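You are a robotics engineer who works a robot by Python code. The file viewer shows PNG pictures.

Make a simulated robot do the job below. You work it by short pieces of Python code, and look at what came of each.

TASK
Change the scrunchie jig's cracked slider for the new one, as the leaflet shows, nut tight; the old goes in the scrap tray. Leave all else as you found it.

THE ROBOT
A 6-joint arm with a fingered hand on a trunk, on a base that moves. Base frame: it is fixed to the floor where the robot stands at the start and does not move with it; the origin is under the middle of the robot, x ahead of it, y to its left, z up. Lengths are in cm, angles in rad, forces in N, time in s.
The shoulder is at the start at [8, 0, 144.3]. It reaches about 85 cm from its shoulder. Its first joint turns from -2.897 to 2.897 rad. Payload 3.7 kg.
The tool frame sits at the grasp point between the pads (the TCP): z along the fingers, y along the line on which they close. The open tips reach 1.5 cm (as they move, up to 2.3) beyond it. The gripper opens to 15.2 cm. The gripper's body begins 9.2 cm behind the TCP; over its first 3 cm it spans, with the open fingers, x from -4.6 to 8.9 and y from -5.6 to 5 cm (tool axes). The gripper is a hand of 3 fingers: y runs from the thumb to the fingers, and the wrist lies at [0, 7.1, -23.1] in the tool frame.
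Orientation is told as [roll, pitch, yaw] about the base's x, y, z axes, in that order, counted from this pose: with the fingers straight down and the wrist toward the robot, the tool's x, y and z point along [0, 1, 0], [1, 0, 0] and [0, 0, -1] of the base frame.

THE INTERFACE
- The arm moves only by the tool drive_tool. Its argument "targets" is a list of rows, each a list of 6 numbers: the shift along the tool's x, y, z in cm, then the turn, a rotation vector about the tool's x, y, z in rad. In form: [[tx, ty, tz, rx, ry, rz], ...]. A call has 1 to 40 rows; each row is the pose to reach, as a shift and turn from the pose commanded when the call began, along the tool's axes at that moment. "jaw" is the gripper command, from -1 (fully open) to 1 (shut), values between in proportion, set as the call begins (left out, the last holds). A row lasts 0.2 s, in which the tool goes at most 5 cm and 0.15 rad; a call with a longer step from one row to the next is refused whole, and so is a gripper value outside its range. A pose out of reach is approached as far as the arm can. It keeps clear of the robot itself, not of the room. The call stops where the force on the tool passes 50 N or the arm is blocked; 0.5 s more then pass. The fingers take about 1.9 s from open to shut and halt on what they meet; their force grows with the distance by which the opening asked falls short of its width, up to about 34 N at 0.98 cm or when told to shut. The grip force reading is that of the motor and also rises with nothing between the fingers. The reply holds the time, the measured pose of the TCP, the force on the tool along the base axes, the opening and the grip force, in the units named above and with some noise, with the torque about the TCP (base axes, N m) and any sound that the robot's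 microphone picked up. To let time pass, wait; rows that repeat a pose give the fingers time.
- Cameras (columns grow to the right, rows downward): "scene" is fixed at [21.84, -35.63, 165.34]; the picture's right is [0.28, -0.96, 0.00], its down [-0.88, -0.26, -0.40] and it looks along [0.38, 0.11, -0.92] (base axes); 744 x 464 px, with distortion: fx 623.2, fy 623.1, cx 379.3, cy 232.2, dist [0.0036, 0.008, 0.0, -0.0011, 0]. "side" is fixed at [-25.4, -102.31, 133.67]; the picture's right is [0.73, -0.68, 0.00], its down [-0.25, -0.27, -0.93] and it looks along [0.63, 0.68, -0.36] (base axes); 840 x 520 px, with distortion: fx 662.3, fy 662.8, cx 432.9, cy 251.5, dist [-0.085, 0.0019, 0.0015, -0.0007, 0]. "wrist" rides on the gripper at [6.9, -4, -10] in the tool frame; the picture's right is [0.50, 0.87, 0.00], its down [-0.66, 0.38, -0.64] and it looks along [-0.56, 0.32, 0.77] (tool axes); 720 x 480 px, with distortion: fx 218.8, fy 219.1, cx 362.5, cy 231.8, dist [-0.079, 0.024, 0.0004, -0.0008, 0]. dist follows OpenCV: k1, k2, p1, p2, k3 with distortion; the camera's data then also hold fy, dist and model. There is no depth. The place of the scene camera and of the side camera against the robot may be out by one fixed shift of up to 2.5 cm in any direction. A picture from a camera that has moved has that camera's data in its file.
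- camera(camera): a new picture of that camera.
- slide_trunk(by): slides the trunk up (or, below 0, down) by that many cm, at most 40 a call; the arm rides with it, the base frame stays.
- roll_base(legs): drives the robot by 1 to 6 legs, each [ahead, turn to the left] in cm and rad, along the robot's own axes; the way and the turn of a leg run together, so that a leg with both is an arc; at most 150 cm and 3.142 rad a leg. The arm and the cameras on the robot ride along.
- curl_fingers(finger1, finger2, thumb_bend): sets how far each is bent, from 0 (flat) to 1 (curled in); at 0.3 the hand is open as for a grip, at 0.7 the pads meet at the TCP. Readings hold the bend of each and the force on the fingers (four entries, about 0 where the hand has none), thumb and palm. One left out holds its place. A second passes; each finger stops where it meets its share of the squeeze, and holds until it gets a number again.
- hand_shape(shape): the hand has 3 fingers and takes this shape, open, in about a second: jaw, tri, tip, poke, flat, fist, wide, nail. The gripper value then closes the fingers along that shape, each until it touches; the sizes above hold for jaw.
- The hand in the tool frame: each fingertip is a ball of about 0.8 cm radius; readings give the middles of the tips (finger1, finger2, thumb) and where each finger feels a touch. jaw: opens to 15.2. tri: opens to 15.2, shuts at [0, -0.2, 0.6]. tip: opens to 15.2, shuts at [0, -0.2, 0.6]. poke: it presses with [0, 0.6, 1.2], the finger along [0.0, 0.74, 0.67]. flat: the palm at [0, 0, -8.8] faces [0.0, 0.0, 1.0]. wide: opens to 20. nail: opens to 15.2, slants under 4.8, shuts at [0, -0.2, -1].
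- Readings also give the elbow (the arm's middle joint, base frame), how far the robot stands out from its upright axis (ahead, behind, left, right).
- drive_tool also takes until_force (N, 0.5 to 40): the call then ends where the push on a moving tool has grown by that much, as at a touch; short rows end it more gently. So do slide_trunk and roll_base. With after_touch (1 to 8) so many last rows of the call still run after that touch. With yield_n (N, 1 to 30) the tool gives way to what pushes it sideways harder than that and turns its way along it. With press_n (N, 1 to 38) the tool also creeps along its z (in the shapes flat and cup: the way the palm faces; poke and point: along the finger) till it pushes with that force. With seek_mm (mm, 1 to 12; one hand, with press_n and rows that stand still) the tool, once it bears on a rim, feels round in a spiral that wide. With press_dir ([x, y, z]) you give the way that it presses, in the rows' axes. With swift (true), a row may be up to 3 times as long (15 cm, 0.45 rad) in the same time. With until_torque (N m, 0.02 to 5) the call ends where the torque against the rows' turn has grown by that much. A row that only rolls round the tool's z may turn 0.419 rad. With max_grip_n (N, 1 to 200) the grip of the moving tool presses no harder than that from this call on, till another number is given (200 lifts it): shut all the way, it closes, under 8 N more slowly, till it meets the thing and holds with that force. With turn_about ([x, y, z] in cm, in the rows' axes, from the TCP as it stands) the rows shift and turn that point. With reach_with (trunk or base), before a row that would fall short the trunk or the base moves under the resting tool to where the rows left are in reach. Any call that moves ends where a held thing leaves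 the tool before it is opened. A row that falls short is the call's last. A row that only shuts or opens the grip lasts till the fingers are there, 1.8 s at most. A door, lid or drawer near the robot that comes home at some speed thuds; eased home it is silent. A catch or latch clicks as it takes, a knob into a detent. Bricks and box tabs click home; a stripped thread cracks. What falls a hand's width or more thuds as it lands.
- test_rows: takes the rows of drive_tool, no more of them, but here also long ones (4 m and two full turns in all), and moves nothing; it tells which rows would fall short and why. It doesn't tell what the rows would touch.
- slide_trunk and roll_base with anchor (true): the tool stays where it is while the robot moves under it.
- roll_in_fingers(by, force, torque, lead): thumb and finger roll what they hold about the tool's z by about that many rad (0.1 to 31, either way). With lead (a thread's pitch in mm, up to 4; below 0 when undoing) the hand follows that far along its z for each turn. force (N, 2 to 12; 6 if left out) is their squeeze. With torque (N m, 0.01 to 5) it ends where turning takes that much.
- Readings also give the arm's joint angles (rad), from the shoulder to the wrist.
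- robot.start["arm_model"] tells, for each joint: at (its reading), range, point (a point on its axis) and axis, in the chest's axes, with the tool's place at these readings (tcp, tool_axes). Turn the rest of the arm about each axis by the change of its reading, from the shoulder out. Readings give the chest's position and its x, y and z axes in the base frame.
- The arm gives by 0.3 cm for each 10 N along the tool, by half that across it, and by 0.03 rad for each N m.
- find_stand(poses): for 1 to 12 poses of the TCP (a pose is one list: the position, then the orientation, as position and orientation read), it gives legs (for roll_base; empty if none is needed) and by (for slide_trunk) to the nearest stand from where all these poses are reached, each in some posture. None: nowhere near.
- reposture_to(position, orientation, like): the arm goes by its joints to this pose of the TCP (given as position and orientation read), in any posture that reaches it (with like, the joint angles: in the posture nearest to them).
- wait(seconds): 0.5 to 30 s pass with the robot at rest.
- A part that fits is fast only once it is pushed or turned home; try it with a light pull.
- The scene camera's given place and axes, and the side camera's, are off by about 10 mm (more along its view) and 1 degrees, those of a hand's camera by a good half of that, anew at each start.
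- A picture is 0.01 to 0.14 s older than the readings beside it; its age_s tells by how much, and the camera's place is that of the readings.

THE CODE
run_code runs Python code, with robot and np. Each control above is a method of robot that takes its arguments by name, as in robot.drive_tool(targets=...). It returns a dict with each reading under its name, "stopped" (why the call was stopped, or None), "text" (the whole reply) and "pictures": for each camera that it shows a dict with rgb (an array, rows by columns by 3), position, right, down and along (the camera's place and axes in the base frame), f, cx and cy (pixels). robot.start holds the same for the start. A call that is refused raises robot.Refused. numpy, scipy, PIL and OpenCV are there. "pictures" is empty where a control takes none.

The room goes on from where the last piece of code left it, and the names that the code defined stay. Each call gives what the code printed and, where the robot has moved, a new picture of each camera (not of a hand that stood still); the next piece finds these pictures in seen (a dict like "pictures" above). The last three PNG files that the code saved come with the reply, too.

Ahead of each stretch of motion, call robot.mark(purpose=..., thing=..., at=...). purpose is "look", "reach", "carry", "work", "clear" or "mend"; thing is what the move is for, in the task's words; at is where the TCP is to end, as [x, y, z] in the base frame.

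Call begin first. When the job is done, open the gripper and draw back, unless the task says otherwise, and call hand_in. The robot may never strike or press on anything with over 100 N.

Request:
begin()

```text
The code runs in /workdir/runs/start0.
clock: 0.0
position: [28.43, -41.1, 94.73]
orientation: [0.0, -0.001, 0.001]
contact_force: [0.9, -0.3, 0.1]
moment: [-0.01, 0.0, 0.03]
grip_width: 15.18
finger_force: 0.0
shape: jaw
bend: [0.3, 0.3, 0.3]
finger forces: [0.0, 0.0, 0.0, 0.0, 0.0, 0.0]
fingertips: [[7.27, 4.23, 0.6], [-7.29, 4.09, 0.64], [0.06, -8.4, 0.56]]
joint angles: [0.981, 0.635, 0.0, 1.026, -0.632, -2.011, -1.154]
elbow: [20.99, -19.11, 118.83]
trunk travel left (down, up): [-80.3, 3.7]
robot x, y, heading: [0.07, -0.19, 0.001]
stands out: [41.5, 26.8, 30.4, 49.6]
chest position: [0.03, -0.04, 144.33]
chest axes: [[1.0, 0.0, 0.0], [0.0, 1.0, 0.0001], [0.0, -0.0001, 1.0]]
at 0 s; pictures: scene, wrist, side
```

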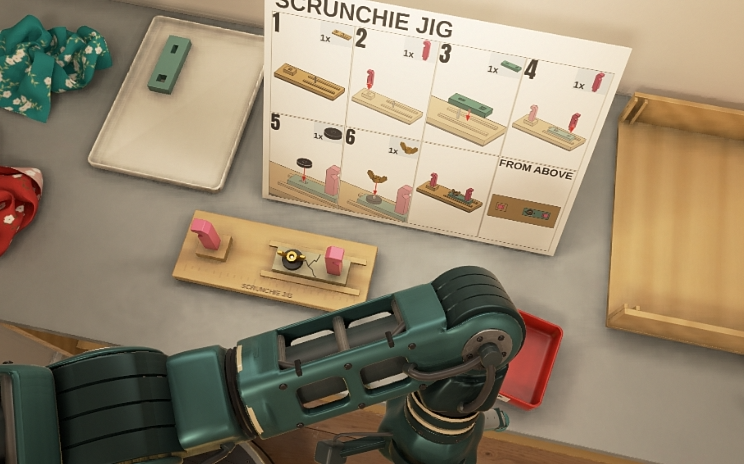

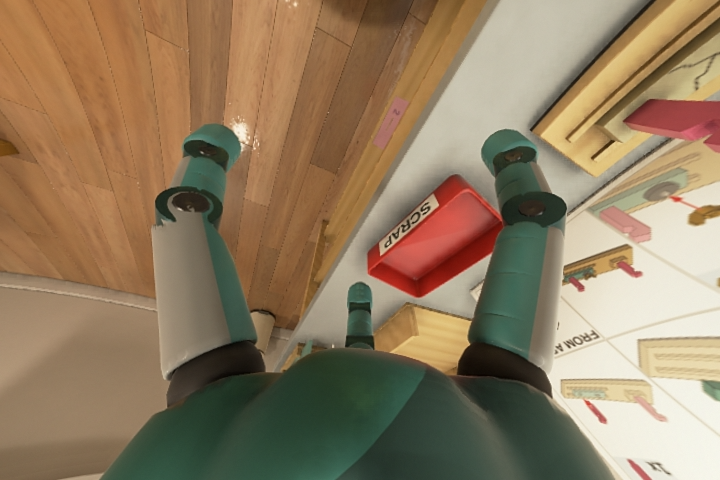

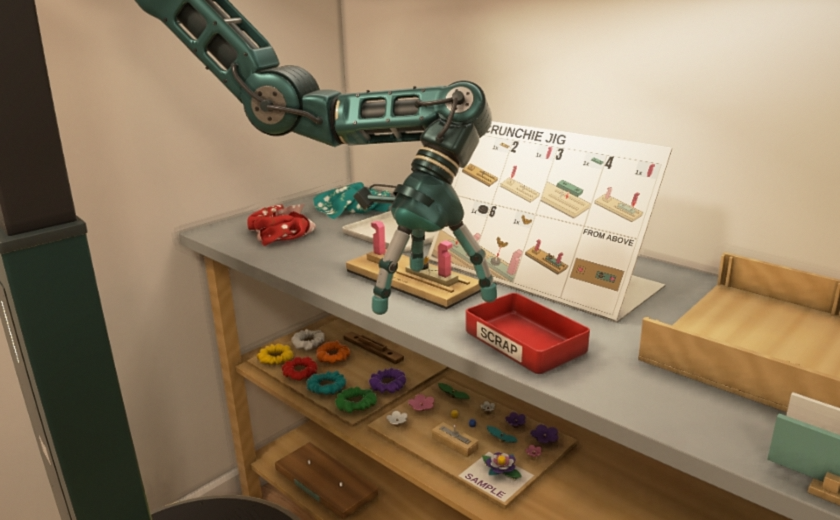

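```python
from PIL import Image
import cv2, json
S=robot.start
print({k:v for k,v in S.items() if k not in('pictures','text')})
for k,p in S['pictures'].items():
    print(k,{a:b for a,b in p.items() if a!='rgb'})
def crop(img,box,sc,name):
    x0,y0,x1,y1=box
    im=cv2.resize(img[y0:y1,x0:x1],None,fx=sc,fy=sc,interpolation=cv2.INTER_CUBIC)
    Image.fromarray(im).save(name)
sc=S['pictures']['scene']['rgb']
crop(sc,(255,0,640,260),4,'a.png')
crop(sc,(160,195,390,325),6,'b.png')
crop(S['pictures']['side']['rgb'],(330,110,690,380),4,'c.png')
```

```text
{'stopped': None, 'clock': 0.0, 'position': [28.43, -41.1, 94.73], 'orientation': [0.0, -0.001, 0.001], 'contact_force': [0.9, -0.3, 0.1], 'moment': [-0.01, 0.0, 0.03], 'grip_width': 15.18, 'finger_force': 0.0, 'shape': 'jaw', 'bend': [0.3, 0.3, 0.3], 'finger forces': [0.0, 0.0, 0.0, 0.0, 0.0, 0.0], 'fingertips': [[7.27, 4.23, 0.6], [-7.29, 4.09, 0.64], [0.06, -8.4, 0.56]], 'joint angles': [0.981, 0.635, 0.0, 1.026, -0.632, -2.011, -1.154], 'elbow': [20.99, -19.11, 118.83], 'trunk travel left (down, up)': [-80.3, 3.7], 'robot x, y, heading': [0.07, -0.19, 0.001], 'stands out': [41.5, 26.8, 30.4, 49.6], 'chest position': [0.03, -0.04, 144.33], 'chest axes': [[1.0, 0.0, 0.0], [0.0, 1.0, 0.0001], [0.0, -0.0001, 1.0]], 'arm_model': {'at': [0.98053, 0.63443, 0.0, 1.02625, -0.63094, -2.0101, -1.15314], 'range': [[-2.86234, 2.86234], [-1.15192, 2.16421], [0.0, 0.0], [0.03491, 2.56563], [-2.86234, 2.86234], [-2.00713, 0.95993], [-3.00197, 3.00197]], 'point': [[8.0, 0.02, 9.83], [8.0, 0.02, 0.01], [11.38, -5.02, -8.24], [20.83, -19.14, -25.4], [25.65, -26.33, -28.14], [35.51, -41.05, -26.54], [31.01, -41.05, -31.9]], 'axis': [[0.0, -0.0001, -1.0], [-0.8308, -0.5565, 0.0001], [0.0, 0.0, 0.0], [-0.8308, -0.5565, 0.0001], [0.5543, -0.8275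, 0.09], [-0.7003, -0.4052, 0.5876], [-0.6428, 0.0, -0.766]], 'slides': [False, False, False, False, False, False, False], 'tcp': [28.44, -41.06, -49.6], 'tool_axes': [[0.0004, 1.0, -0.0002], [1.0, -0.0004, 0.0], [0.0, -0.0002, -1.0]]}}
scene {'position': array([ 21.84, -35.63, 165.34]), 'right': array([ 0.2848, -0.9586,  0.    ]), 'down': array([-0.8786, -0.261 , -0.3998]), 'along': array([ 0.3833,  0.1139, -0.9166]), 'f': 623.2, 'cx': 379.3, 'cy': 232.2, 'fy': 623.1, 'dist': array([ 0.0036,  0.008 ,  0.    , -0.0011,  0.    ]), 'model': 'radial', 'age_s': 0.099}
wrist {'position': array([ 24.44, -34.22, 104.48]), 'right': array([8.667e-01, 4.989e-01, 3.000e-04]), 'down': array([ 0.3817, -0.6635,  0.6433]), 'along': array([ 0.3212, -0.5574, -0.7655]), 'f': 218.8, 'cx': 362.5, 'cy': 231.8, 'fy': 219.1, 'dist': array([-0.079 ,  0.024 ,  0.0004, -0.0008,  0.    ]), 'model': 'radial', 'age_s': 0.078}
side {'position': array([ -25.4 , -102.31,  133.67]), 'right': array([ 0.7346, -0.6785,  0.    ]), 'down': array([-0.2477, -0.2681, -0.931 ]), 'along': array([ 0.6317,  0.6839, -0.365 ]), 'f': 662.3, 'cx': 432.9, 'cy': 251.5, 'fy': 662.8, 'dist': array([-0.085 ,  0.0019,  0.0015, -0.0007,  0.    ]), 'model': 'radial', 'age_s': 0.098}
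at 0 s; pictures: a.png, b.png, c.png
```

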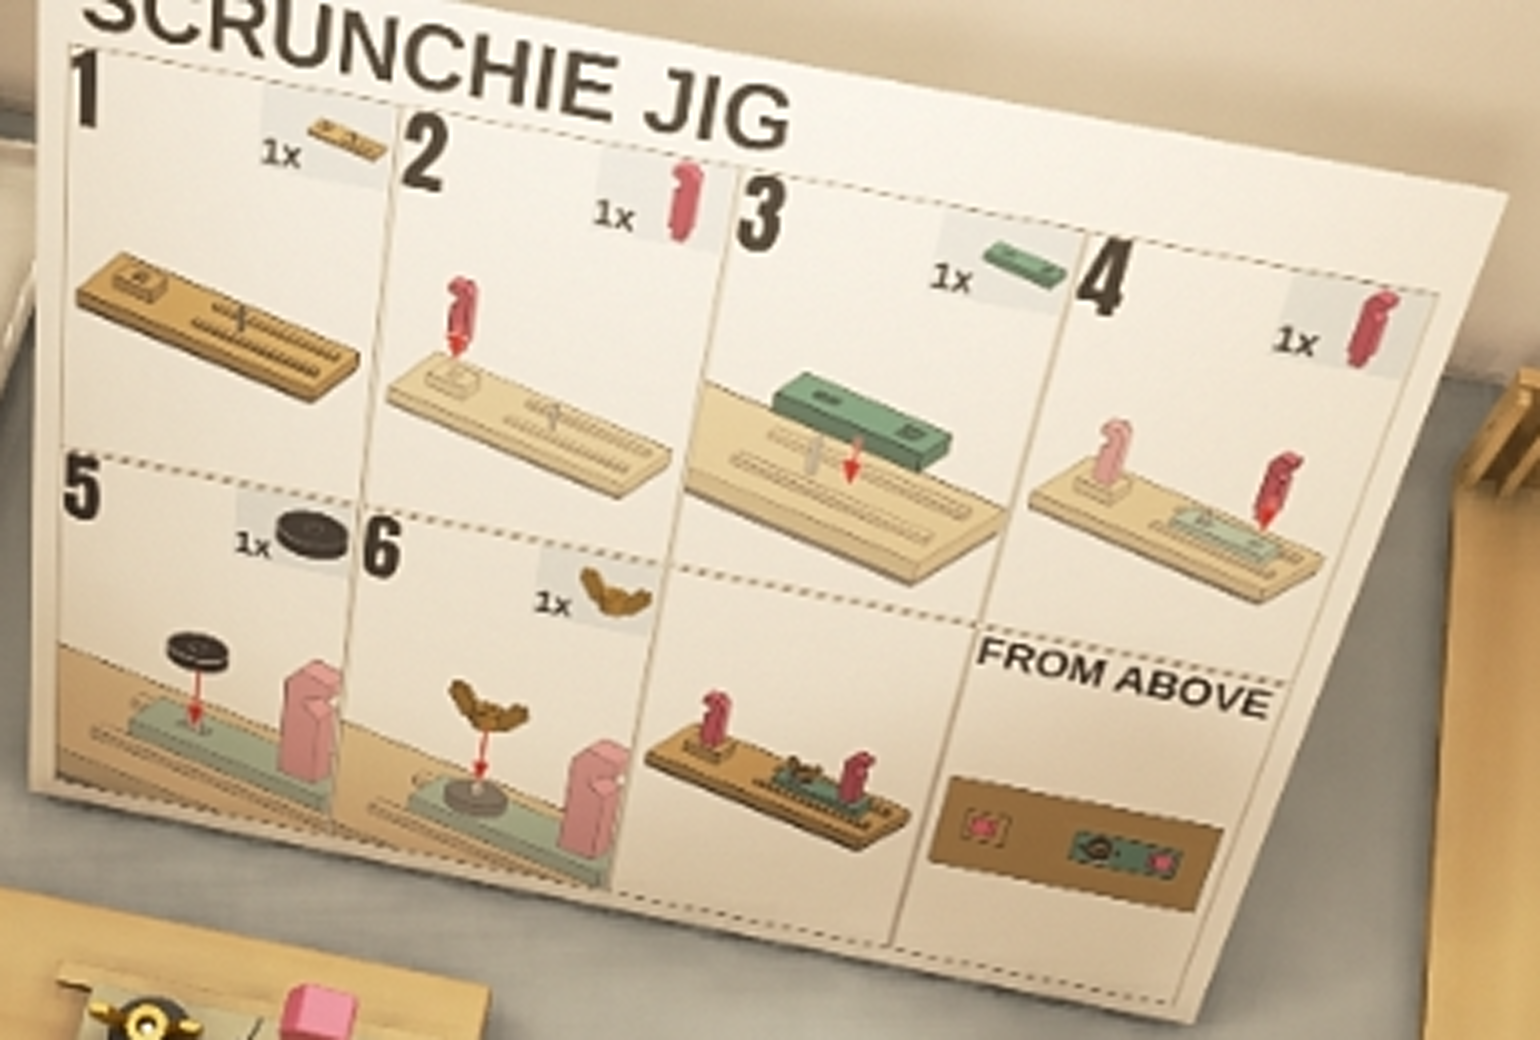

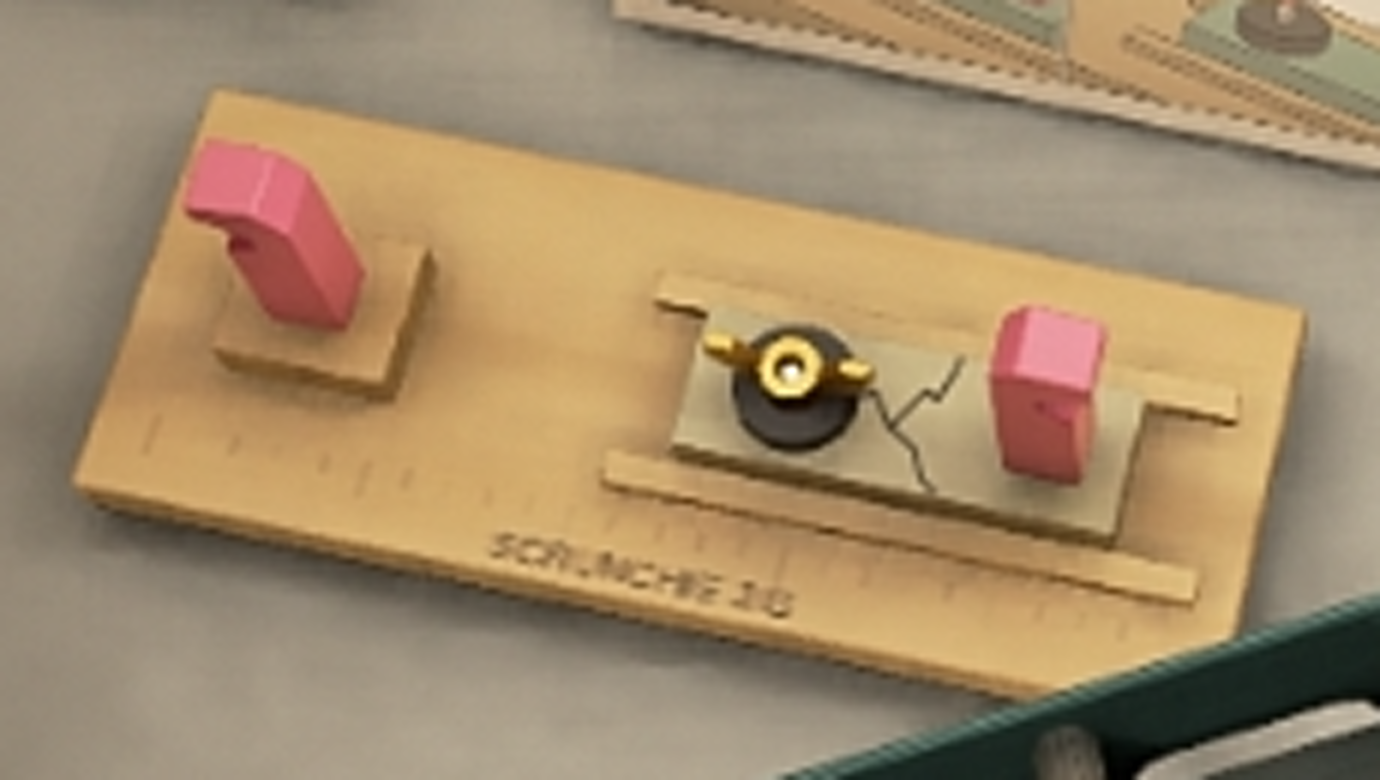

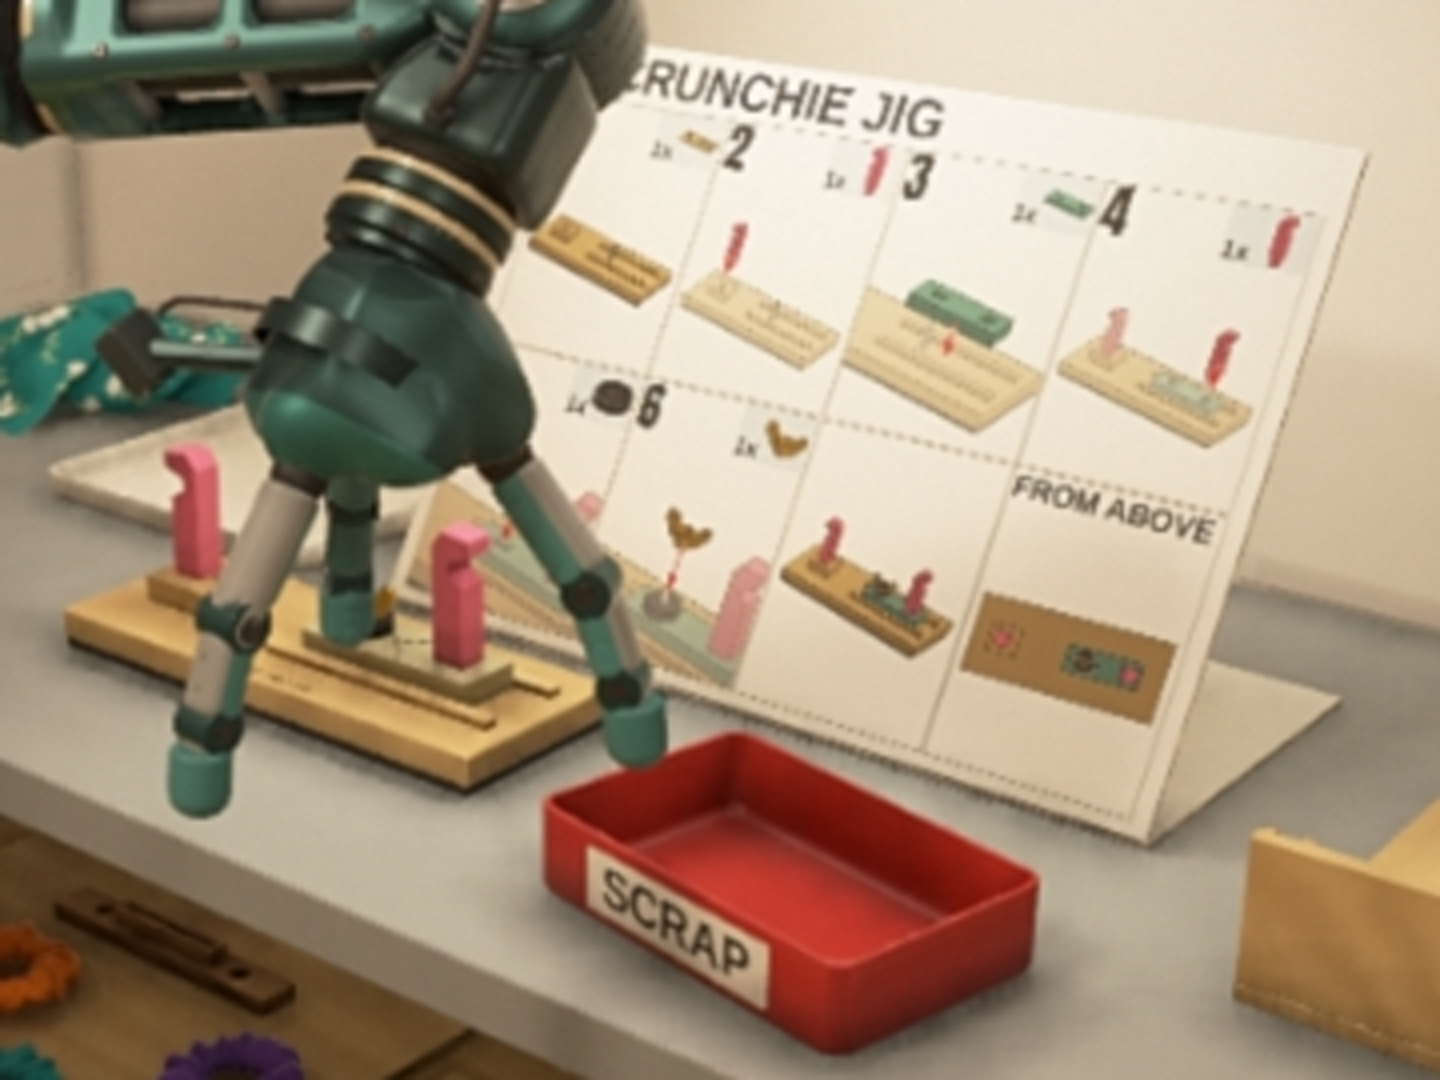

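```python
def cam(name,n=1):
    ps=[robot.camera(camera=name)['pictures'][name] for i in range(n)]
    p=dict(ps[-1]); p['rgb']=np.clip(np.mean([q['rgb'].astype(float) for q in ps],0)+.5,0,255).astype(np.uint8)
    return p
def KD(p):
    return np.array([[p['f'],0,p['cx']],[0,p.get('fy',p['f']),p['cy']],[0,0,1.]]),np.array(p['dist'],float)
def Rc(p): return np.array([p['right'],p['down'],p['along']],float)
def ray(p,uv):
    K,D=KD(p)
    n=cv2.undistortPointsIter(np.array(uv,float).reshape(1,1,2),K,D,None,None,(3,100,1e-9)).ravel()
    d=Rc(p).T@np.array([n[0],n[1],1]); return np.array(p['position'],float),d/np.linalg.norm(d)
def proj(p,X):
    K,D=KD(p); X=np.atleast_2d(np.array(X,float))
    Xc=(X-p['position'])@Rc(p).T
    return cv2.projectPoints(Xc,np.zeros(3),np.zeros(3),K,D)[0].reshape(-1,2)
def onz(p,uv,z):
    o,d=ray(p,uv); return o+d*(z-o[2])/d[2]
def tri(obs):
    A=np.zeros((3,3));b=np.zeros(3);rs=[]
    for p,uv in obs:
        o,d=ray(p,uv);M=np.eye(3)-np.outer(d,d);A+=M;b+=M@o;rs.append((o,M))
    X=np.linalg.solve(A,b)
    return X,[round(float(np.linalg.norm(M@(X-o))),2) for o,M in rs]
def gcrop(img,box,sc,name,step=10,pts=None):
    x0,y0,x1,y1=box
    im=cv2.resize(img[y0:y1,x0:x1],None,fx=sc,fy=sc,interpolation=cv2.INTER_CUBIC).copy()
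    for x in range((x0//step+1)*step,x1,step):
        X=int((x-x0+.5)*sc); cv2.line(im,(X,0),(X,10),(255,255,0),1); cv2.putText(im,str(x),(X-12,22),0,.4,(0,0,255),1)
    for y in range((y0//step+1)*step,y1,step):
        Y=int((y-y0+.5)*sc); cv2.line(im,(0,Y),(10,Y),(255,255,0),1); cv2.putText(im,str(y),(12,Y+4),0,.4,(0,0,255),1)
    if pts is not None:
        for u,v in pts: cv2.circle(im,(int((u-x0+.5)*sc),int((v-y0+.5)*sc)),3,(0,255,255),1)
    Image.fromarray(im).save(name)
np.set_printoptions(precision=3,suppress=True)
sc0=cam('scene',8); sd0=cam('side',8); wr0=cam('wrist',8)
gcrop(sc0['rgb'],(255,225,385,315),10,'a.png')
gcrop(sc0['rgb'],(130,25,210,105),10,'b.png')
gcrop(sd0['rgb'],(340,210,500,315),8,'c.png')
```

```text
at 0 s; pictures: a.png, b.png, c.png
```

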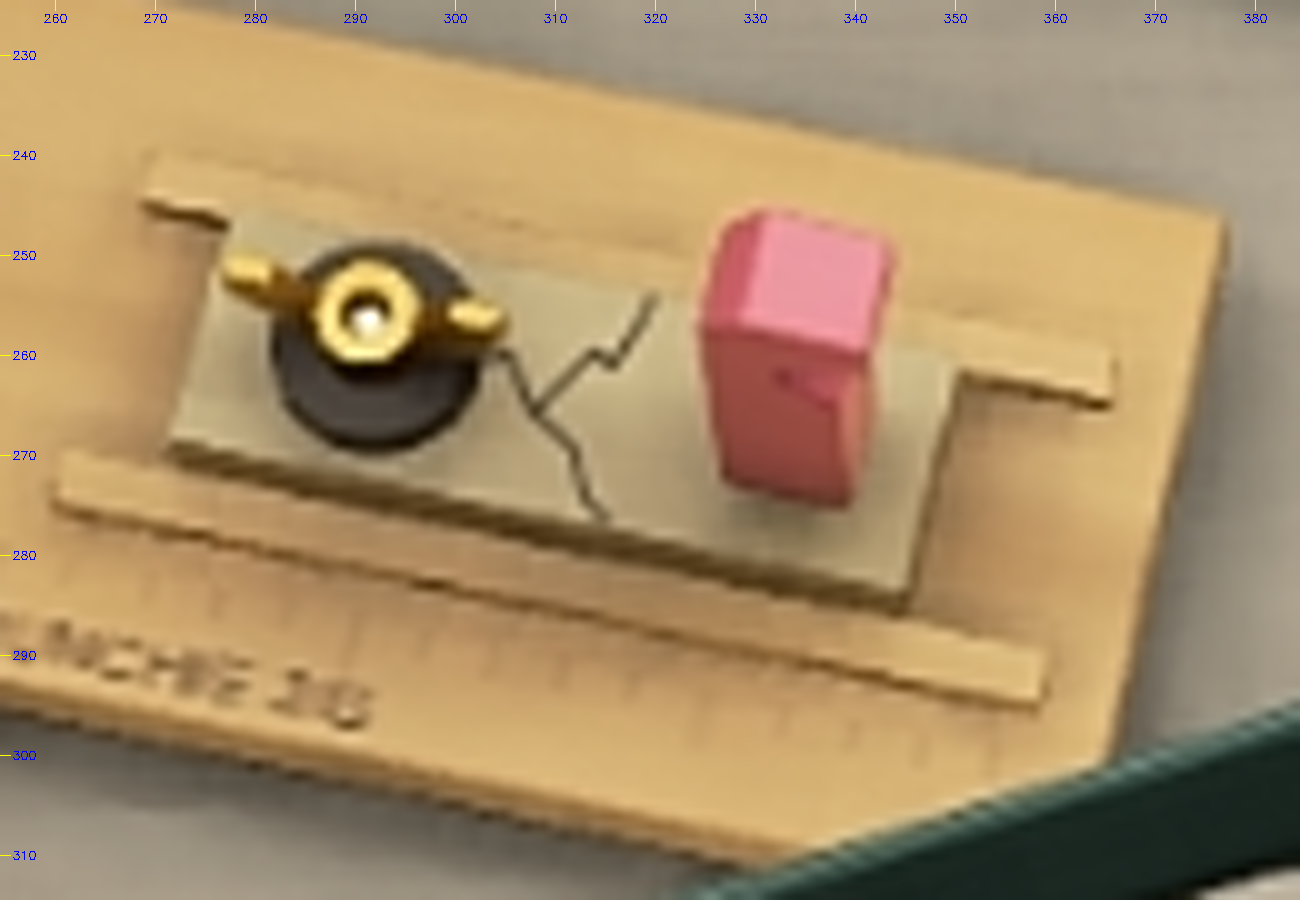

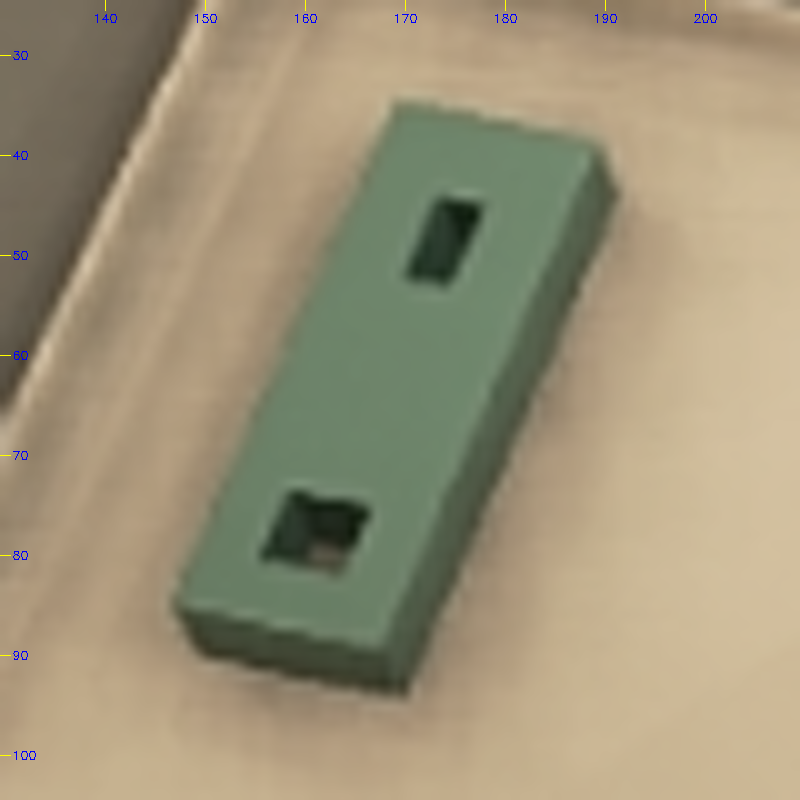

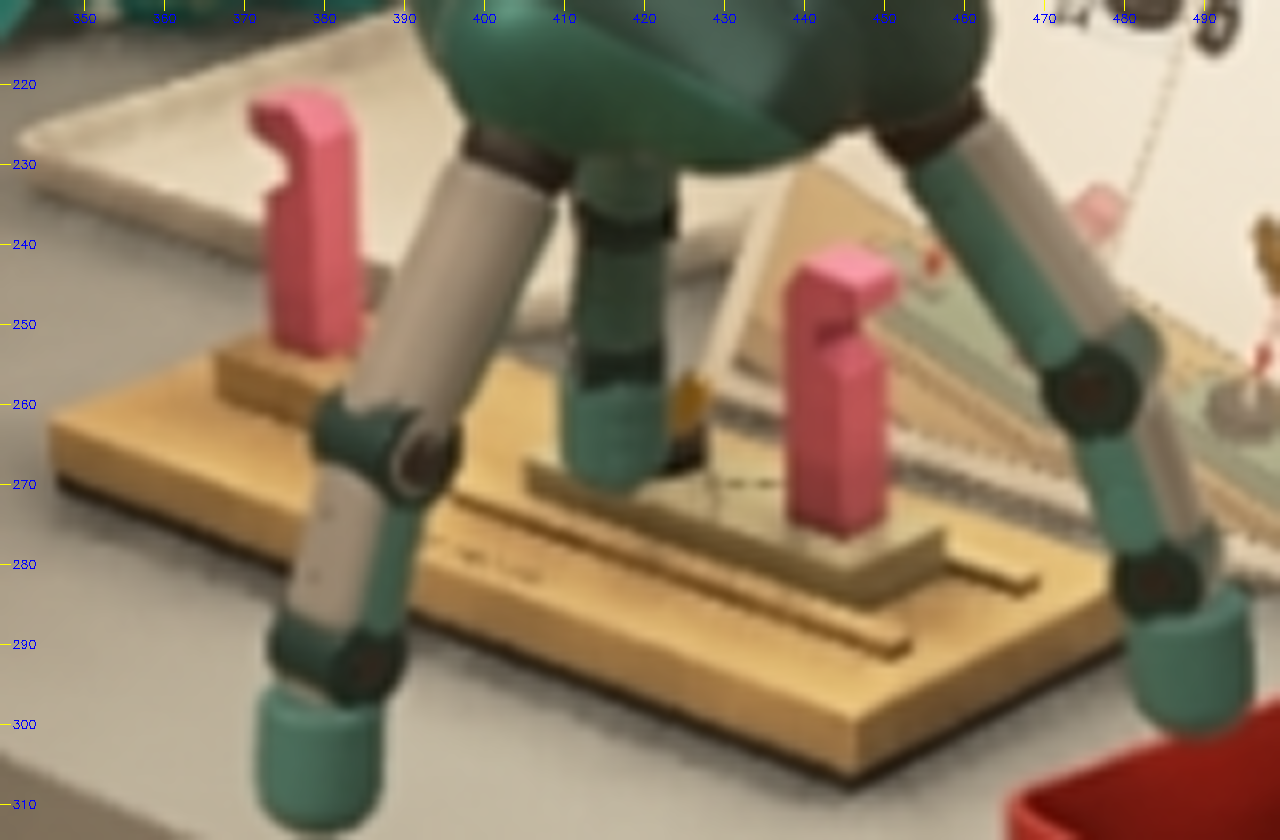

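```python
gcrop(wr0['rgb'],(510,0,720,240),5,'a.png')
gcrop(sc0['rgb'],(165,200,265,300),10,'b.png')
prs={'board NL':((172.3,275.3),(345.5,262)),
'slider NL':((271.3,268.3),(405.2,266.6)),
'slider NR':((345,284),(445.2,280.5)),
'slider FR':((350.3,260.6),(457.5,275.6)),
'rail NR':((358.3,294),(450.5,290.3)),
'rail FR':((366,259.5),(469.5,281)),
'pegtop NR':((340.7,259.3),(446.5,244.3)),
'pegbase NR':((339.3,275),(445,276.6)),
'tray corner':((88,162),(342,227.5)),
}
for k,(a,b) in prs.items(): print(k,*tri([(sc0,a),(sd0,b)]))
P0=np.array(S['position'])
from scipy.spatial.transform import Rotation as Rot
B0=np.array([[0,1,0],[1,0,0],[0,0,-1.]]).T
def Rtool(o): return Rot.from_euler('xyz',o).as_matrix()@B0
R0=Rtool(S['orientation'])
tips=P0+np.array(S['fingertips'])@R0.T
print(tips); print(proj(sd0,tips)); print(proj(sc0,tips)); print(proj(wr0,tips))
gcrop(sc0['rgb'],(440,290,580,450),6,'c.png')
```

```text
board NL [42.648 -1.007 84.199] [1.52, 1.52]
slider NL [ 46.97  -14.15   85.878] [1.5, 1.5]
slider NR [ 47.549 -24.434  86.136] [1.43, 1.43]
slider FR [ 51.016 -24.051  85.904] [1.41, 1.41]
rail NR [ 47.006 -26.405  85.072] [1.4, 1.4]
rail FR [ 52.096 -25.985  85.118] [1.45, 1.45]
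pegtop NR [ 48.456 -23.854  92.548] [1.36, 1.36]
pegbase NR [ 48.527 -23.334  86.24 ] [1.45, 1.45]
tray corner [56.011 19.096 83.059] [1.54, 1.54]
[[ 32.653 -33.826  94.134]
 [ 32.528 -48.386  94.094]
 [ 20.031 -41.048  94.162]]
[[407.065 279.026]
 [477.799 312.065]
 [369.15  322.412]]
[[391.34  397.793]
 [519.299 437.883]
 [424.794 539.207]]
[[510.666 155.058]
 [361.768 300.26 ]
 [214.662 154.319]]
at 0 s; pictures: a.png, b.png, c.png
```

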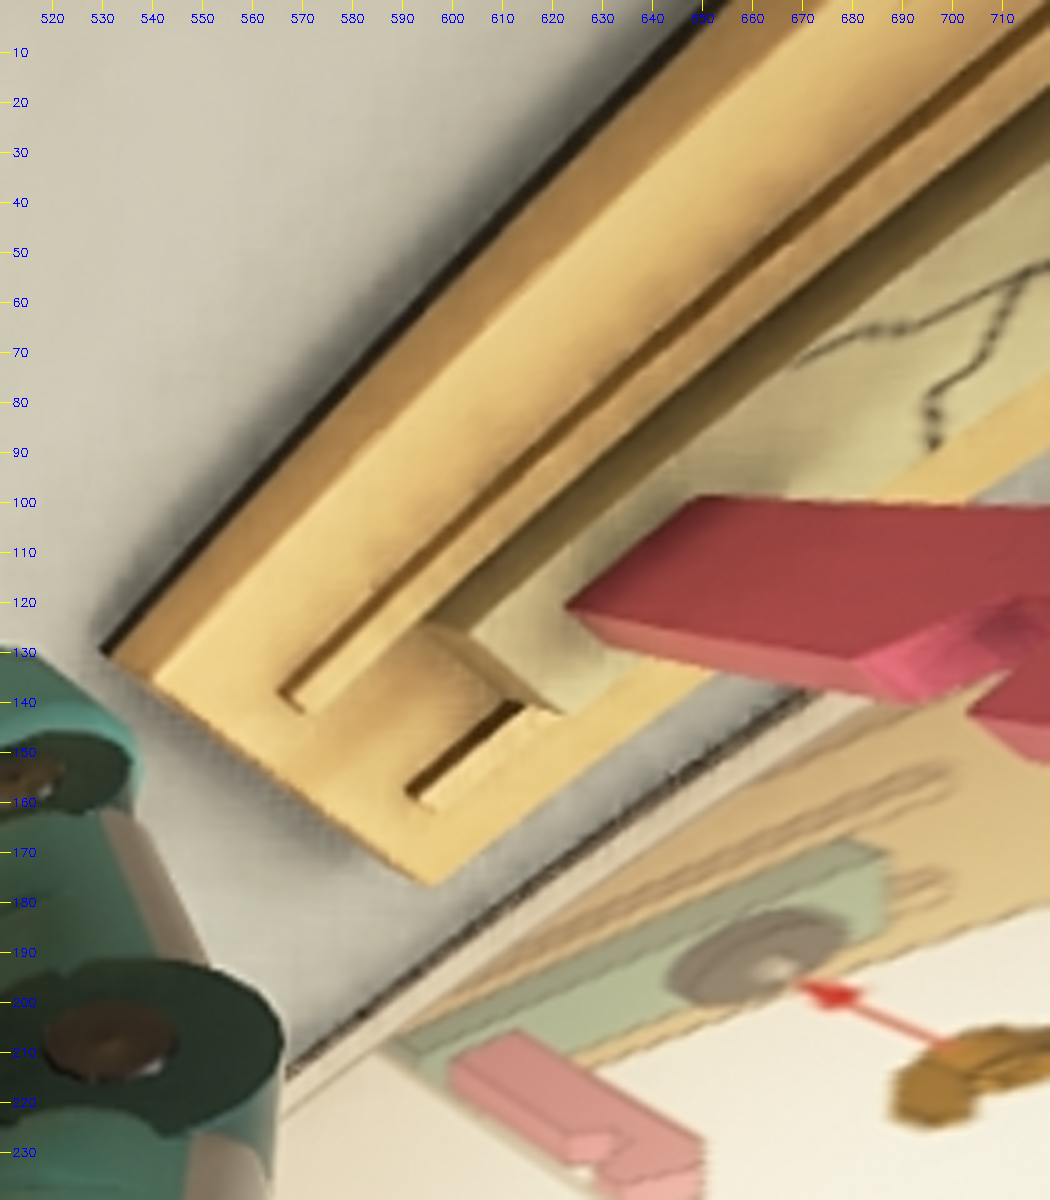

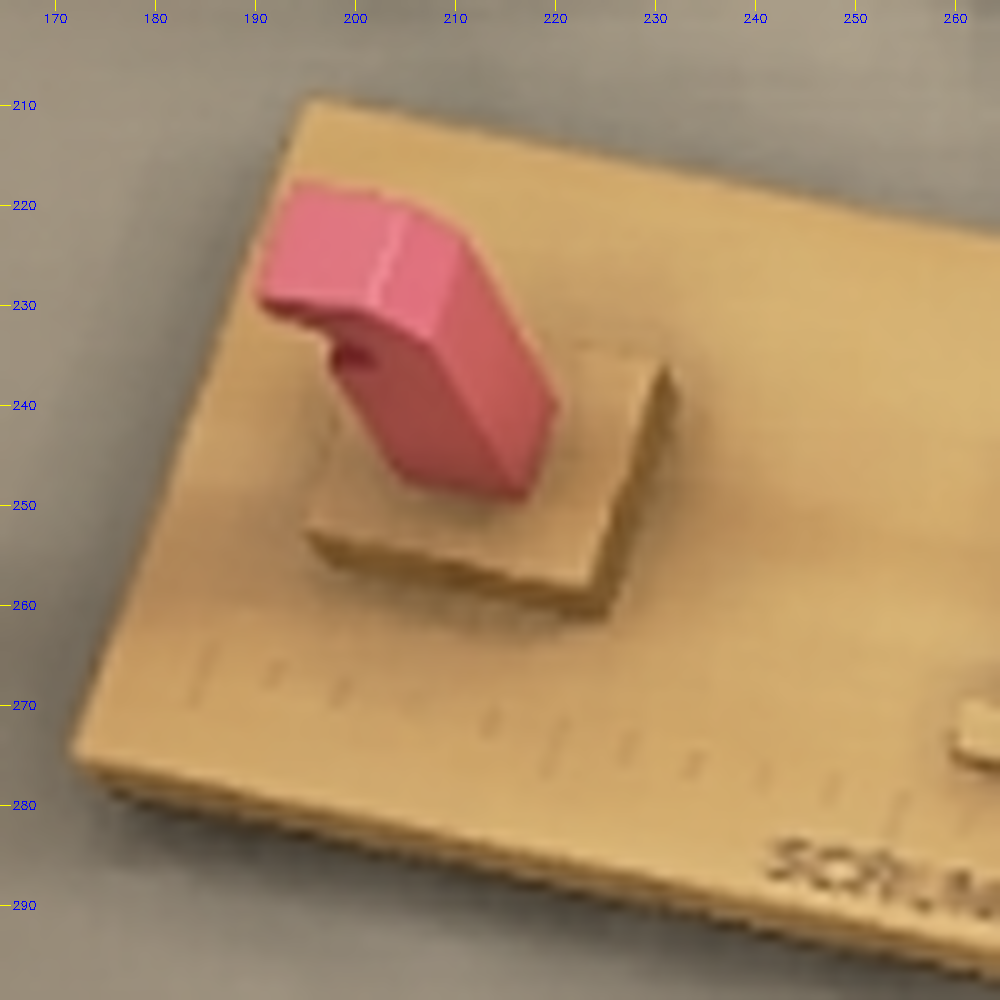

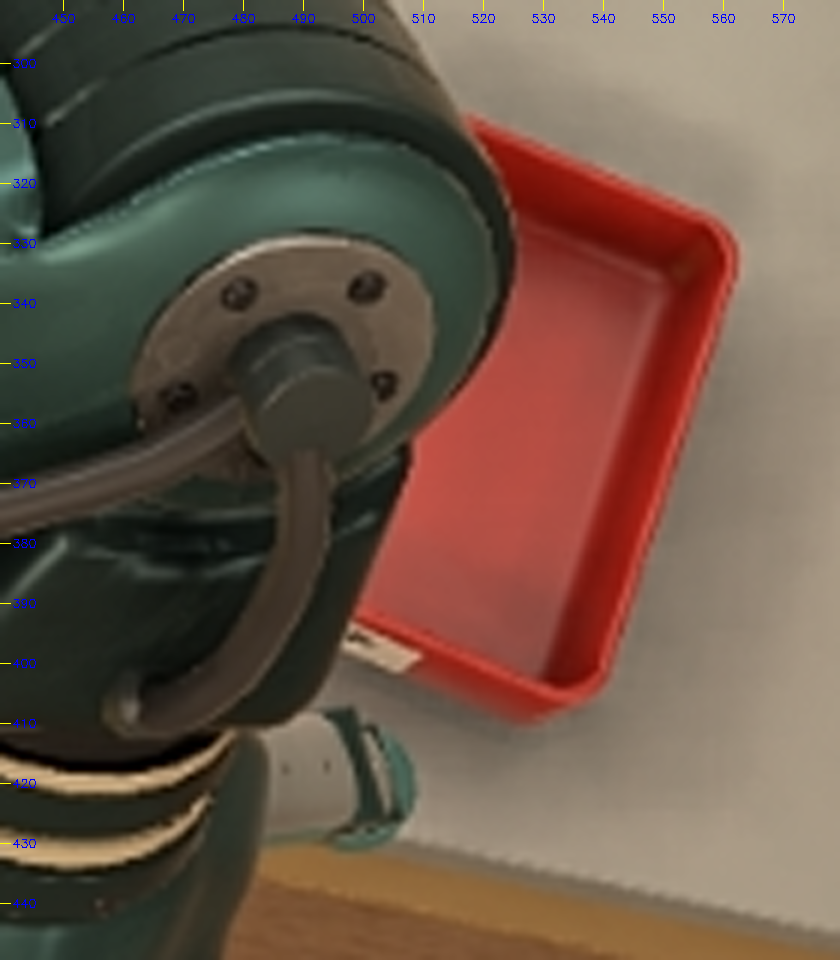

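```python
from scipy.optimize import least_squares
WP=np.array([6.9,-4,-10.])
def adj(p,x):
    q=dict(p); R=Rot.from_rotvec(x[3:6]).as_matrix()
    q['position']=np.array(p['position'])+x[:3]
    for k in('right','down','along'): q[k]=R@np.array(p[k])
    return q
def adjw(p,x):
    # x in camera axes
    C=Rc(p).T
    return adj(p,np.r_[C@x[:3],C@x[3:6]])
obs={ # name: {cam:uv}
'bNL':{'sc':(171.7,274.6),'sd':(345.5,262)},
'bNR':{'sd':(446,299.3),'w0':(540.3,135.3)},
'bFR':{'sc':(377,246),'w0':(596,177)},
'sNL':{'sc':(271.3,268.3),'sd':(405.2,266.6)},
'sNR':{'sc':(345,284),'sd':(445.2,280.5),'w0':(603.3,126.3)},
'sFR':{'sc':(350.3,260.6),'sd':(457.5,275.6),'w0':(622.5,142.3)},
'rNR':{'sc':(358.3,294),'sd':(450.5,290.3),'w0':(567.6,137.8)},
'rFR':{'sc':(365.3,263.8),'sd':(467,282),'w0':(593.3,158)},
'ptNR':{'sc':(340.7,259.3),'sd':(446.5,244.3)},
'pbNR':{'sc':(339.3,275),'sd':(445,276.6),'w0':(622.3,121)},
'pbNL':{'sc':(326.8,272.6),'sd':(438.2,274.6),'w0':(649.5,98.5)},
'p2NL':{'sc':(204.7,247.3),'sd':(373.3,252.3)},
'p2NR':{'sc':(217,249.5),'sd':(379.5,254.3)},
'blkNL':{'sc':(195,252.5),'sd':(366,253.5)},
'leafTR':{'sc':(632,48),'sd':(671.5,147.5)},
'leafBR':{'sc':(553,255.5),'sd':(617,320.5)},
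}
known=[('sd',(416.3,264),tips[0],1.5),('sd',(488.5,294),tips[1],1.5),('sd',(379.3,306),tips[2],1.5),('sc',(500.5,420),tips[1],2.5),
('w0',(509.5,153),tips[0],3),('w0',(360,295),tips[1],3),('w0',(212,150),tips[2],3)]
raw={'sc':sc0,'sd':sd0,'w0':wr0}
names=list(obs)
def cams(x):
    return {k:(adj(p,x[0:6]) if k.startswith('sc') else adj(p,x[6:12]) if k.startswith('sd') else adjw(p,x[12:18])) for k,p in raw.items()}
def res(x):
    C=cams(x);X=dict(zip(names,x[18:].reshape(-1,3)));r=[]
    for n in names:
        for c,uv in obs[n].items(): r+=list((proj(C[c],X[n])[0]-uv)/0.6)
    for c,uv,P,s in known: r+=list((proj(C[c],P)[0]-uv)/s)
    r+=list(x[0:3]/1.5)+list(x[3:6]/0.015)+list(x[6:9]/1.5)+list(x[9:12]/0.015)+list(x[12:15]/0.4)+list(x[15:18]/0.008)
    for a,b in [('bNL','bNR'),('bNL','bFR'),('sNL','sNR'),('sNL','sFR'),('sNL','pbNR'),('sNL','pbNL'),('rNR','rFR'),('p2NL','p2NR')]: r.append((X[a][2]-X[b][2])/0.03)
    return np.array(r)
x0=np.r_[np.zeros(18),np.concatenate([tri([(raw[c],uv) for c,uv in obs[n].items()])[0] for n in names])]
sol=least_squares(res,x0); x=sol.x
print(sol.cost,x[:18].reshape(3,6))
X=dict(zip(names,x[18:].reshape(-1,3)))
for n in names: print(n,X[n])
C=cams(x)
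for c,uv,P,s in known: print(c,proj(C[c],P)[0]-uv)
```

```text
16.533843694436914 [[ 0.019 -1.332 -3.731 -0.027  0.008 -0.001]
 [-1.132  0.539 -1.586  0.009  0.021 -0.008]
 [-0.014  0.176 -0.106 -0.002  0.01  -0.002]]
bNL [39.813 -5.385 83.949]
bNR [ 41.931 -30.553  83.949]
bFR [ 51.489 -29.784  83.95 ]
sNL [ 43.989 -17.809  85.42 ]
sNR [ 44.752 -27.473  85.427]
sFR [ 47.902 -27.216  85.407]
rNR [ 44.168 -29.361  84.352]
rFR [ 48.448 -29.022  84.354]
ptNR [ 45.674 -26.848  91.608]
pbNR [ 45.684 -26.464  85.428]
pbNL [ 45.538 -24.804  85.423]
p2NL [44.134 -8.561 85.525]
p2NR [ 44.315 -10.196  85.525]
blkNL [43.163 -7.556 85.285]
leafTR [ 72.661 -51.831 107.579]
leafBR [ 57.918 -53.117  82.175]
sd [-0.576 -0.55 ]
sd [-0.245 -0.353]
sd [0.613 0.151]
sc [-3.042  0.214]
w0 [-2.715 -0.341]
w0 [-0.348  2.425]
w0 [1.6   0.343]
at 0 s; pictures: none, as the robot has not moved
```

```python
sc=C['sc']
for n,uv,z in [('leafBL',(263,198),82.2),('leafBR',(553,255.5),82.2),('nut',(291.3,256),87.6),('wingL',(279,251.7),88.3),('wingR',(302.3,256.3),88.3),
 ('new a',(169,34.5),83.7),('new b',(189.3,38.8),83.7),('new c',(168,89.3),83.7),('new d',(146.7,85),83.7),('slot',(173.8,48.6),83.7),('sock',(161,77.7),83.7),
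 ('tray NL',(88,162),83.3),('tray NR',(221,190),83.3),('tray FL',(155,16),83.3),('scrap FR',(562,330),86),('scrap NR',(537,407),86),('table edge',(0,320),82),('table edge',(744,468),82),('table edge',(574,444),82)]:
    print(n,onz(sc,uv,z))
for uv in [(466,309),(514,292),(589,329),(540,352)]: print(onz(C['sd'],uv,86))
AM=S['arm_model']
Aq=np.array(AM['at']);Ar=np.array(AM['range']);Ap=np.array(AM['point']);Aa=np.array(AM['axis'])
idx=[0,1,3,4,5,6]
def fk(q,chest=(0.03,-0.04,144.33),full=False):
    R=np.eye(3);t=np.zeros(3);pts=[]
    for i in idx:
        pts.append(R@Ap[i]+t+chest)
        Ri=Rot.from_rotvec(Aa[i]/np.linalg.norm(Aa[i])*(q[i]-Aq[i])).as_matrix()
        t=R@(Ap[i]-Ri@Ap[i])+t;R=R@Ri
    out=(R@np.array(AM['tcp'])+t+chest,R@np.array(AM['tool_axes']).T)
    return out+(pts,) if full else out
def ik(P,R,q0,chest=(0.03,-0.04,144.33),bound=True):
    def f(v):
        q=np.zeros(7);q[idx]=v;p,r=fk(q,chest)
        return np.r_[p-P,30*Rot.from_matrix(r@R.T).as_rotvec()]
    v0=np.array(q0)[idx]
    if bound: s=least_squares(f,np.clip(v0,Ar[idx,0]+1e-4,Ar[idx,1]-1e-4),bounds=(Ar[idx,0],Ar[idx,1]))
    else: s=least_squares(f,v0)
    q=np.zeros(7);q[idx]=s.x;return q,np.linalg.norm(s.fun)
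for sgn in(1,-1):
    q=np.array(S['joint angles'])
    print('sgn',sgn)
    for yaw in np.arange(0,5,0.4)*sgn:
        q,e=ik(np.array([46.4,-22,90]),Rtool([0,0,yaw]),q,bound=False);print(round(yaw,2),q,round(e,2))
```

```text
leafBL [ 54.396 -12.22   82.2  ]
leafBR [ 57.876 -53.08   82.2  ]
nut [ 45.618 -20.159  87.6  ]
wingL [ 45.487 -18.657  88.3  ]
wingR [ 45.757 -21.641  88.3  ]
new a [75.771 10.936 83.7  ]
new b [75.955  7.662 83.7  ]
new c [66.403  6.97  83.7  ]
new d [66.163 10.258 83.7  ]
slot [73.52   9.159 83.7  ]
sock [68.001  8.798 83.7  ]
tray NL [51.983 12.813 83.3  ]
tray NR [53.387 -6.578 83.3  ]
tray FL [78.721 14.719 83.3  ]
scrap FR [ 46.693 -55.172  86.   ]
scrap NR [ 36.635 -53.938  86.   ]
table edge [28.27  13.755 82.   ]
table edge [ 37.621 -80.296  82.   ]
table edge [ 34.402 -60.021  82.   ]
[ 38.713 -38.242  86.   ]
[ 48.458 -39.579  86.   ]
[ 46.479 -55.381  86.   ]
[ 36.478 -54.354  86.   ]
sgn 1
0.0 [ 0.45   0.73   0.     0.659 -0.315 -2.016 -0.494] 0.0
0.4 [ 0.405  0.636  0.     0.843 -0.523 -1.954 -0.884] 0.0
0.8 [ 0.372  0.532  0.     1.034 -0.657 -1.819 -1.256] 0.0
1.2 [ 0.36   0.429  0.     1.211 -0.699 -1.631 -1.607] 0.0
1.6 [ 0.372  0.336  0.     1.36  -0.642 -1.416 -1.963] 0.0
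2.0 [ 0.414  0.264  0.     1.468 -0.474 -1.213 -2.365] 0.0
2.4 [ 0.479  0.223  0.     1.527 -0.19  -1.077 -2.847] 0.0
2.8 [ 0.554  0.221  0.     1.53   0.156 -1.07  -3.38 ] 0.0
3.2 [ 0.621  0.258  0.     1.477  0.45  -1.194 -3.871] 0.0
3.6 [ 0.665  0.328  0.     1.373  0.63  -1.393 -4.281] 0.0
4.0 [ 0.681  0.419  0.     1.228  0.699 -1.609 -4.639] 0.0
4.4 [ 0.67   0.521  0.     1.053  0.667 -1.801 -4.989] 0.0
4.8 [ 0.64   0.625  0.     0.862  0.541 -1.942 -5.358] 0.0
sgn -1
-0.0 [ 0.45   0.73   0.     0.659 -0.315 -2.016 -0.494] 0.0
-0.4 [ 0.503  0.79   0.     0.537 -0.074 -2.021 -0.112] 0.0
-0.8 [ 0.558  0.773  0.     0.571  0.172 -2.022  0.262] 0.0
-1.2 [ 0.609  0.695  0.     0.728  0.405 -2.     0.651] 0.0
-1.6 [ 0.65   0.595  0.     0.919  0.587 -1.907  1.035] 0.0
-2.0 [ 0.676  0.49   0.     1.106  0.686 -1.749  1.397] 0.0
-2.4 [ 0.679  0.39   0.     1.274  0.689 -1.547  1.746] 0.0
-2.8 [ 0.655  0.305  0.     1.408  0.589 -1.331  2.115] 0.0
-3.2 [ 0.603  0.244  0.     1.498  0.375 -1.147  2.547] 0.0
-3.6 [ 0.532  0.218  0.     1.535  0.055 -1.057  3.058] 0.0
-4.0 [ 0.458  0.232  0.     1.515 -0.284 -1.106  3.585] 0.0
-4.4 [ 0.399  0.282  0.     1.441 -0.535 -1.268  4.043] 0.0
-4.8 [ 0.366  0.361  0.     1.32  -0.669 -1.48   4.427] 0.0
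at 0 s; pictures: none, as the robot has not moved
```

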